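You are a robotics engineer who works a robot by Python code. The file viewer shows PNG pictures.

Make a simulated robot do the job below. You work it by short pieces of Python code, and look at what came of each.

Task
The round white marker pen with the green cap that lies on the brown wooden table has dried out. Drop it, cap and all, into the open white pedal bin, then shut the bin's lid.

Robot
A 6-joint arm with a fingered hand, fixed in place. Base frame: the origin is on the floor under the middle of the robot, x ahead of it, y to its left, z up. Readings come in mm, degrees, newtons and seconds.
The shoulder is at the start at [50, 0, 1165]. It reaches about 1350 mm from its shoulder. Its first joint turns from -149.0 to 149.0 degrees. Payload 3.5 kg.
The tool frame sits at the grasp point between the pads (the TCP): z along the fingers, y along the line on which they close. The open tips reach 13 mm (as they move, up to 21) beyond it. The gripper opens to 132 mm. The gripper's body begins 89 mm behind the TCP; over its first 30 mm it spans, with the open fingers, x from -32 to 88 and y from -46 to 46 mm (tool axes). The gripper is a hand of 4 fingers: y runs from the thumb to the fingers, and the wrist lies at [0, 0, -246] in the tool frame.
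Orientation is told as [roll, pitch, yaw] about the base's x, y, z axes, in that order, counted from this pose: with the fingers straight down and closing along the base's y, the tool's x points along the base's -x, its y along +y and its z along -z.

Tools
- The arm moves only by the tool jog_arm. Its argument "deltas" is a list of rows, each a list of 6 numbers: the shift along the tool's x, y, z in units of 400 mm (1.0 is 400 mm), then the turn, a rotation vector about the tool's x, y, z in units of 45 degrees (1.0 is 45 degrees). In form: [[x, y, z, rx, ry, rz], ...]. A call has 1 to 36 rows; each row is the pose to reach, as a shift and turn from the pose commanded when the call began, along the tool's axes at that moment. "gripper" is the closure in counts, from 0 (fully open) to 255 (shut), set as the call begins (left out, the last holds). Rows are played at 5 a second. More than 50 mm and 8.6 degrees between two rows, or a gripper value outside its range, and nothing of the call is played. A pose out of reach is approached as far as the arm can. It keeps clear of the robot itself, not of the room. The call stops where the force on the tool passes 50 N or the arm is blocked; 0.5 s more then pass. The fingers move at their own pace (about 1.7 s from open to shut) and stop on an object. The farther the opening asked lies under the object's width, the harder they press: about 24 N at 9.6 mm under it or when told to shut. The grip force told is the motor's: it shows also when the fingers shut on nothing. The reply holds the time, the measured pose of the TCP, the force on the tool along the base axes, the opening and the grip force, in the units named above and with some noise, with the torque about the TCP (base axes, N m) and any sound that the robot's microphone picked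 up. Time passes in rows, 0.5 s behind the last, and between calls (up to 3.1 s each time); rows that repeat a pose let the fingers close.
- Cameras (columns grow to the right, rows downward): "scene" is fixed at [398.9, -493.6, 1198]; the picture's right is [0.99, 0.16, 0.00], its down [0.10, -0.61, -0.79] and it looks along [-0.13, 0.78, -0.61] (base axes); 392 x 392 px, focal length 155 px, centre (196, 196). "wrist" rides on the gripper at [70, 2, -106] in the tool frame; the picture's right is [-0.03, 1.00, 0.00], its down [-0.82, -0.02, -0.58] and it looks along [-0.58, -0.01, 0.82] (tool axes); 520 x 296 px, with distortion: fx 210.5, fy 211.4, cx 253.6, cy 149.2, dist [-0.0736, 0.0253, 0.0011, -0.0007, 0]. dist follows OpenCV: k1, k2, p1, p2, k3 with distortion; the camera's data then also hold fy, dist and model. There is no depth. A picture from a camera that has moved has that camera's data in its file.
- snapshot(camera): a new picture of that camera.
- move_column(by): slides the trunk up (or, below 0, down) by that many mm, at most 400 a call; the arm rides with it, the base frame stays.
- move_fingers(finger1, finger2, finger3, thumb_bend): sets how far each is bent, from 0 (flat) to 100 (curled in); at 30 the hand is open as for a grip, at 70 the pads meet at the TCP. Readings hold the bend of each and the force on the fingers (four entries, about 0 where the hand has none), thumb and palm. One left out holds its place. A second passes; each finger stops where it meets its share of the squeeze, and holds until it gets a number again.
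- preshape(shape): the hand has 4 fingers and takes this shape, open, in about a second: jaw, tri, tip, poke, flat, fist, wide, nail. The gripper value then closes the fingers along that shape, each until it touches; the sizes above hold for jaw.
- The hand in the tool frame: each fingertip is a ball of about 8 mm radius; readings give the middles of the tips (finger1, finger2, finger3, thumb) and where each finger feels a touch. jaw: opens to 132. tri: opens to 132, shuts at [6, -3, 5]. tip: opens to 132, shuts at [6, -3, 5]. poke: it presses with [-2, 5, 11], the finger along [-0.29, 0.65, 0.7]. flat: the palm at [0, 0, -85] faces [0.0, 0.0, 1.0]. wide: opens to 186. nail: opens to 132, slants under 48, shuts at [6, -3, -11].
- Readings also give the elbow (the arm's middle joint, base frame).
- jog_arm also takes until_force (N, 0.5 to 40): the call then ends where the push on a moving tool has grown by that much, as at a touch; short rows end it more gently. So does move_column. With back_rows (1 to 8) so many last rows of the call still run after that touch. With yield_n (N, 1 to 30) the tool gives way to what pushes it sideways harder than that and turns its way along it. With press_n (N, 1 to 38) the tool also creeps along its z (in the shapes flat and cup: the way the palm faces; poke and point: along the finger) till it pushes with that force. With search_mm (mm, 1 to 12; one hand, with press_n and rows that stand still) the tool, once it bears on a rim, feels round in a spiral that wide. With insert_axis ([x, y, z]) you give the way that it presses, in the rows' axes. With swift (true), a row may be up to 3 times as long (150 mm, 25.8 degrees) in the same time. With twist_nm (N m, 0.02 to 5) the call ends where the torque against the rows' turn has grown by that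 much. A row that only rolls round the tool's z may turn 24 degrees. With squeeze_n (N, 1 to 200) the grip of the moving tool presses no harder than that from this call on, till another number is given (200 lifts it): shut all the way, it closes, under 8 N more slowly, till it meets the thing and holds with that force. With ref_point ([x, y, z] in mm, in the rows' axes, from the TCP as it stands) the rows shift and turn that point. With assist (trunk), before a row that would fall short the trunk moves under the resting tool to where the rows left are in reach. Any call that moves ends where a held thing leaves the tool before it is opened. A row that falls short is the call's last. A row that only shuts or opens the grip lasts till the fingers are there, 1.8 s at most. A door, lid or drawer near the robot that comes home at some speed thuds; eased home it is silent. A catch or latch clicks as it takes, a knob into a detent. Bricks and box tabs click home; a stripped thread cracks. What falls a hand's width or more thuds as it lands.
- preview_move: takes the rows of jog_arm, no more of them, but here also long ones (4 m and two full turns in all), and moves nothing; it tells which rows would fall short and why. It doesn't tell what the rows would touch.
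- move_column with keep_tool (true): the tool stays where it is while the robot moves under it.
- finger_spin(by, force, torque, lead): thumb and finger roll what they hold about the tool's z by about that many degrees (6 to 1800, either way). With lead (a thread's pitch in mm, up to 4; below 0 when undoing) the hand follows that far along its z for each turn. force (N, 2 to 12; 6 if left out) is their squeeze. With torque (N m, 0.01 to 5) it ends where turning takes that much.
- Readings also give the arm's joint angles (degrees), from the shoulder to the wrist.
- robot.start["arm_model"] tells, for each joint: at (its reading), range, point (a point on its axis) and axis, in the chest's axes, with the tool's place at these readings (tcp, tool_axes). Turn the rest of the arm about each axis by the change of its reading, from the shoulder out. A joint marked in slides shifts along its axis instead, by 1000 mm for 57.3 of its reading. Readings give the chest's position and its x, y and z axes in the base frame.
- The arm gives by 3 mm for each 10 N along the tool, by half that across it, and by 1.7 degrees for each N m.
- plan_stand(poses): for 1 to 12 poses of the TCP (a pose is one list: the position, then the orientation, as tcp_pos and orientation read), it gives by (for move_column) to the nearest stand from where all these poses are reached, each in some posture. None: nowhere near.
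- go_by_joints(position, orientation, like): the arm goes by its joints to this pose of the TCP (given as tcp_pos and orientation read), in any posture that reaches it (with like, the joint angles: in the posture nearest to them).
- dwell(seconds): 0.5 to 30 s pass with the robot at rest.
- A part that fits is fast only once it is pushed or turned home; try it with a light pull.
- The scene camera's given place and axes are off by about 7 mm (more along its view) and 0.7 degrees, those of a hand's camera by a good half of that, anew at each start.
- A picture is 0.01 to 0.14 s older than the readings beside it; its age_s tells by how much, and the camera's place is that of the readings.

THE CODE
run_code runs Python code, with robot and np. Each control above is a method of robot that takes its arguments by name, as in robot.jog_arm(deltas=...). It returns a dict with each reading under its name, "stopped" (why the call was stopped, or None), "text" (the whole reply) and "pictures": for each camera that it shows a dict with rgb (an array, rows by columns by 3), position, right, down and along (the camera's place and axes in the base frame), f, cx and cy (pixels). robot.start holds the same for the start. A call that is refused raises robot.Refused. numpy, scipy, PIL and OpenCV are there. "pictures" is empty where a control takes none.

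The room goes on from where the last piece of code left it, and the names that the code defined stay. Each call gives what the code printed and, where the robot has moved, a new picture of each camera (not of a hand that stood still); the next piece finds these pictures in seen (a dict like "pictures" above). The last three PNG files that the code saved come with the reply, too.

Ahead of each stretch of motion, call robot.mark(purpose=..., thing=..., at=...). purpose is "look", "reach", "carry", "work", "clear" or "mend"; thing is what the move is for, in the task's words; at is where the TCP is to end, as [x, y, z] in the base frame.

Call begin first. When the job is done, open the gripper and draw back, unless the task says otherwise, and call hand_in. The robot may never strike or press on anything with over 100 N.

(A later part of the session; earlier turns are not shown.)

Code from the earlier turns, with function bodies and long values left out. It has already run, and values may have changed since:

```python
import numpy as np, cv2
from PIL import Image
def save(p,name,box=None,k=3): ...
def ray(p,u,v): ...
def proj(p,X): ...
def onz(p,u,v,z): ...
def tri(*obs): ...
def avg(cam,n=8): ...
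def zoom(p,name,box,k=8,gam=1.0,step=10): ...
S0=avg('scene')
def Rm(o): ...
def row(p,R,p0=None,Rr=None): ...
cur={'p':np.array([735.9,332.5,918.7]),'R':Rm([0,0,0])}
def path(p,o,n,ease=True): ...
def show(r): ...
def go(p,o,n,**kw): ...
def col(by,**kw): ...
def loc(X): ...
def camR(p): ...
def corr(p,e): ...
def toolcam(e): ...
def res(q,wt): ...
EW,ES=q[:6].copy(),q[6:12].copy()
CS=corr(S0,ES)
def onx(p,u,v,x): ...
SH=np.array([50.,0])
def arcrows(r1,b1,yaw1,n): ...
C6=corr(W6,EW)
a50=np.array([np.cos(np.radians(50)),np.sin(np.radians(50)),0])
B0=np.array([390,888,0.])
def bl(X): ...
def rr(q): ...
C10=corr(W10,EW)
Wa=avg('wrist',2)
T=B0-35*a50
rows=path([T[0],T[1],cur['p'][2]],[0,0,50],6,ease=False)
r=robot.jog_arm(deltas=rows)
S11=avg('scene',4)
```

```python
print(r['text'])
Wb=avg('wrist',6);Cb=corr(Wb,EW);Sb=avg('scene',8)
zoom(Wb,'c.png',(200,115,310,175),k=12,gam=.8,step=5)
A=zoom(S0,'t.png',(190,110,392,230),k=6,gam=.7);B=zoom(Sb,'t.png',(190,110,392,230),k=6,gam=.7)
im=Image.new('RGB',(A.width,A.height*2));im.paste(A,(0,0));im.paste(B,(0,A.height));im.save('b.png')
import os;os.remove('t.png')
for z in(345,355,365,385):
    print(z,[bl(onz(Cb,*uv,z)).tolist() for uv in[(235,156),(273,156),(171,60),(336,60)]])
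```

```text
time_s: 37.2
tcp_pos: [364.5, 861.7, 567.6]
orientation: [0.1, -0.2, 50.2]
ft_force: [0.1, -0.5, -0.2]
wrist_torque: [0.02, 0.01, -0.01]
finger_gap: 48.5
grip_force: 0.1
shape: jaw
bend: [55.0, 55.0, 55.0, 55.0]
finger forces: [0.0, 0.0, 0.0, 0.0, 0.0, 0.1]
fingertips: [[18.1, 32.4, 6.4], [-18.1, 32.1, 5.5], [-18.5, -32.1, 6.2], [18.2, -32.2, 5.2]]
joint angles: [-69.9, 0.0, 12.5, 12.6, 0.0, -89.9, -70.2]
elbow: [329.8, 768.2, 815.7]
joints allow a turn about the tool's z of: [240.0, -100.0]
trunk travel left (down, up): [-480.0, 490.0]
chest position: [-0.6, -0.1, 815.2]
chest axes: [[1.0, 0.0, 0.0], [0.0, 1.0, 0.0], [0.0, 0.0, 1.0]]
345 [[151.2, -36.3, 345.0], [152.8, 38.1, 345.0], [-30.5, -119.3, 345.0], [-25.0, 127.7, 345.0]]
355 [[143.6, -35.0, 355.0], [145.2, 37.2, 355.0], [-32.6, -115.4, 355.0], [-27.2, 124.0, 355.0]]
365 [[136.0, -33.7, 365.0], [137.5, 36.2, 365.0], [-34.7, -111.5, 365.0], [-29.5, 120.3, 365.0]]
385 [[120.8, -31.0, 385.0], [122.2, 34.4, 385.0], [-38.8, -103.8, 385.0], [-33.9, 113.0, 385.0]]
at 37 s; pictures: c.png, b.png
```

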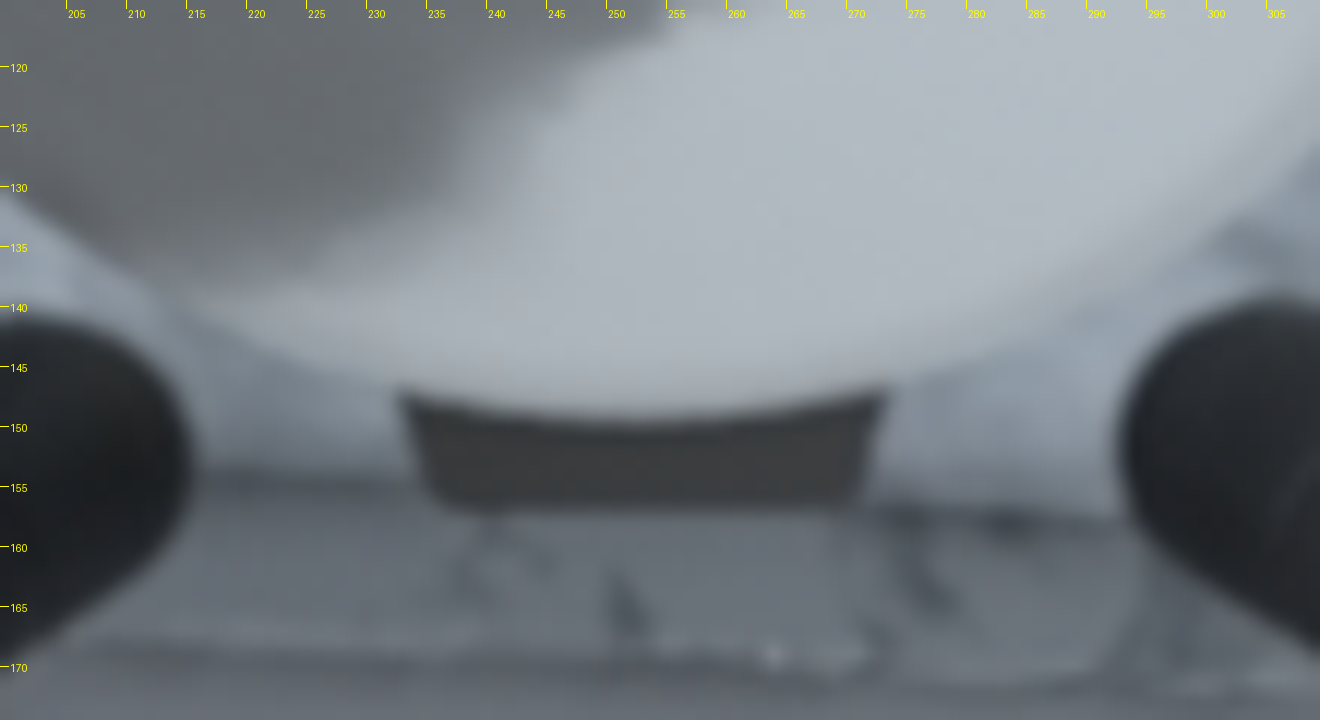

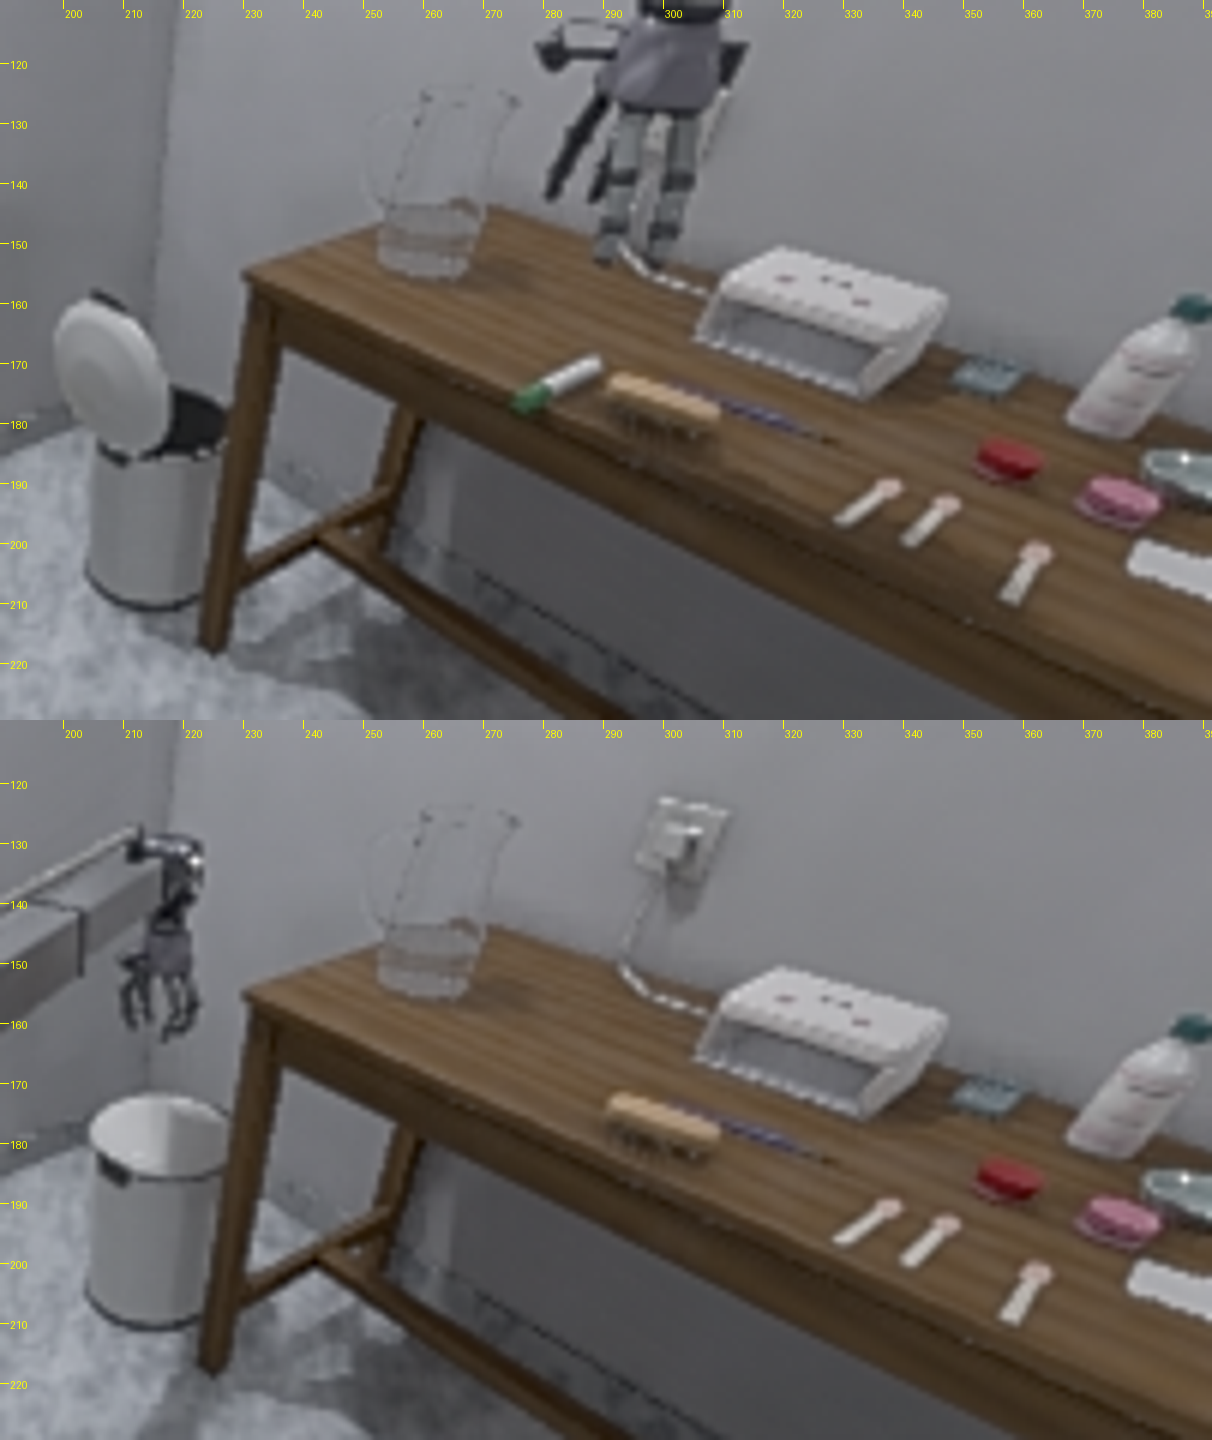

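```python
v=cur['p'][:2]-SH;T=np.r_[SH+v*(1-150/np.linalg.norm(v)),cur['p'][2]]
robot.mark(purpose='clear',thing="the bin's lid",at=[float(x) for x in T])
r=go(T,[0,0,50],7,gripper=0)
print(bl(r['tcp_pos']))
Wc=avg('wrist',4);Cc=corr(Wc,EW);zoom(Wc,'c.png',(150,40,370,220),k=5,gam=.9)
```

```text
{'stopped': None, 'time_s': 39.0, 'tcp_pos': [312.3, 720.9, 568.8], 'orientation': [0.1, -0.3, 50.2], 'ft_force': [-0.7, 0.2, -0.3], 'finger_gap': 131.7, 'grip_force': 0.0, 'fingertips': [[17.6, 74.6, 5.1], [-18.0, 73.9, 5.4], [-17.8, -73.4, 4.8], [18.4, -74.2, 5.2]], 'finger forces': [0.0, 0.1, 0.0, 0.0, 0.0, 0.0], 'joint angles': [-70.0, 0.0, 8.1, 8.2, 0.0, -89.8, -70.2], 'chest position': [-0.6, -0.1, 815.2]}
[-178.   -47.9  568.8]
at 39 s; pictures: scene, wrist, c.png
```

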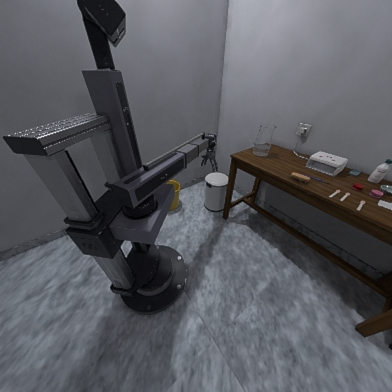

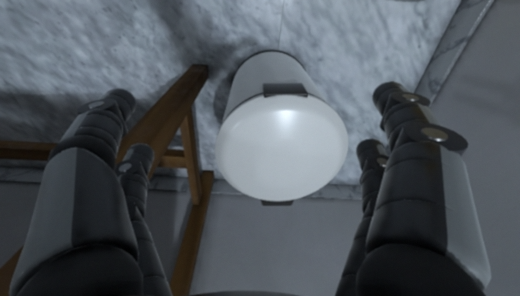

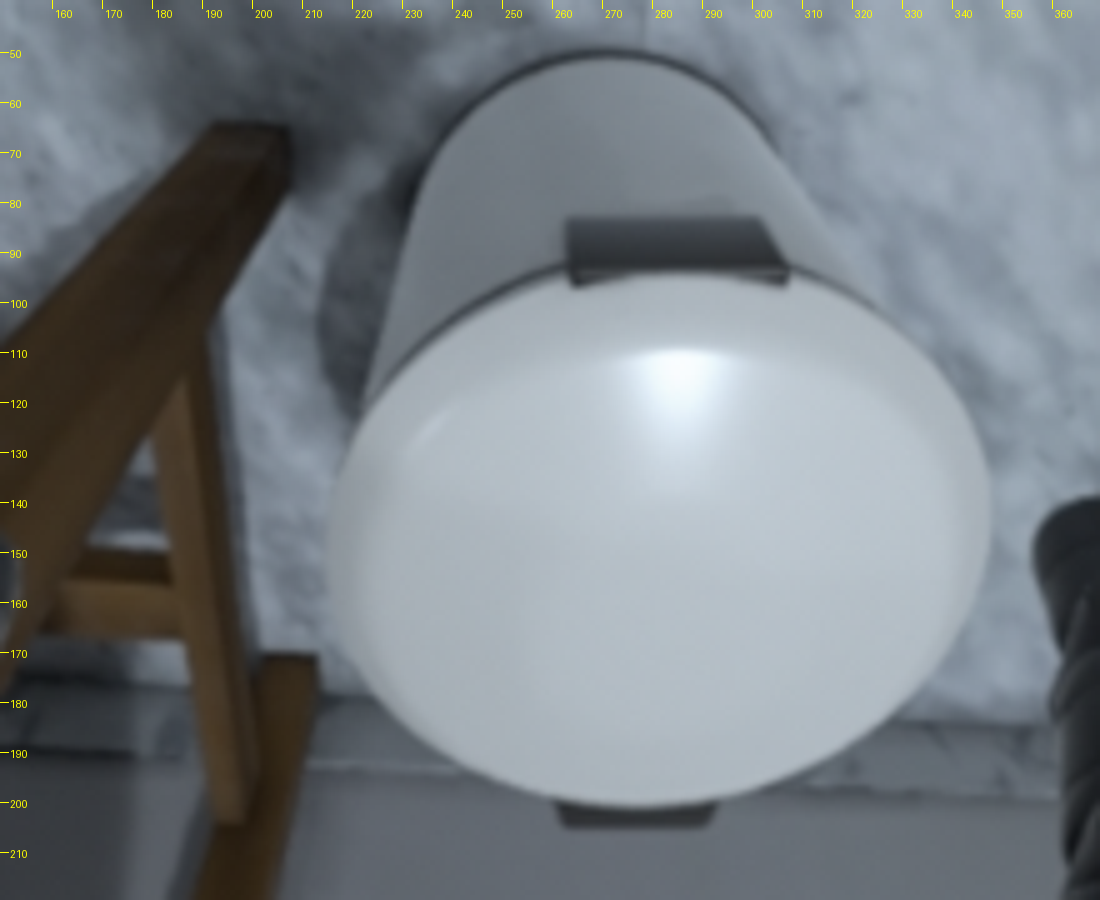

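```python
print(bl(tri((Cb,235,157),(Cc,262,205))[0]),bl(tri((Cb,271.3,157),(Cc,291,205))[0]))
print('hinge',bl(tri((Cc,263,93),(CS,210.5,185))[0]),bl(onz(Cc,285,93,355)))
```

```text
[151.5 -36.6 348.3] [154.4  33.1 347.2]
hinge [-127.4  -34.4  365.6] [-120.8   -0.7  355. ]
at 39 s; pictures: none, as the robot has not moved
```

Request:
hand_in()

```text
Handed in.
```

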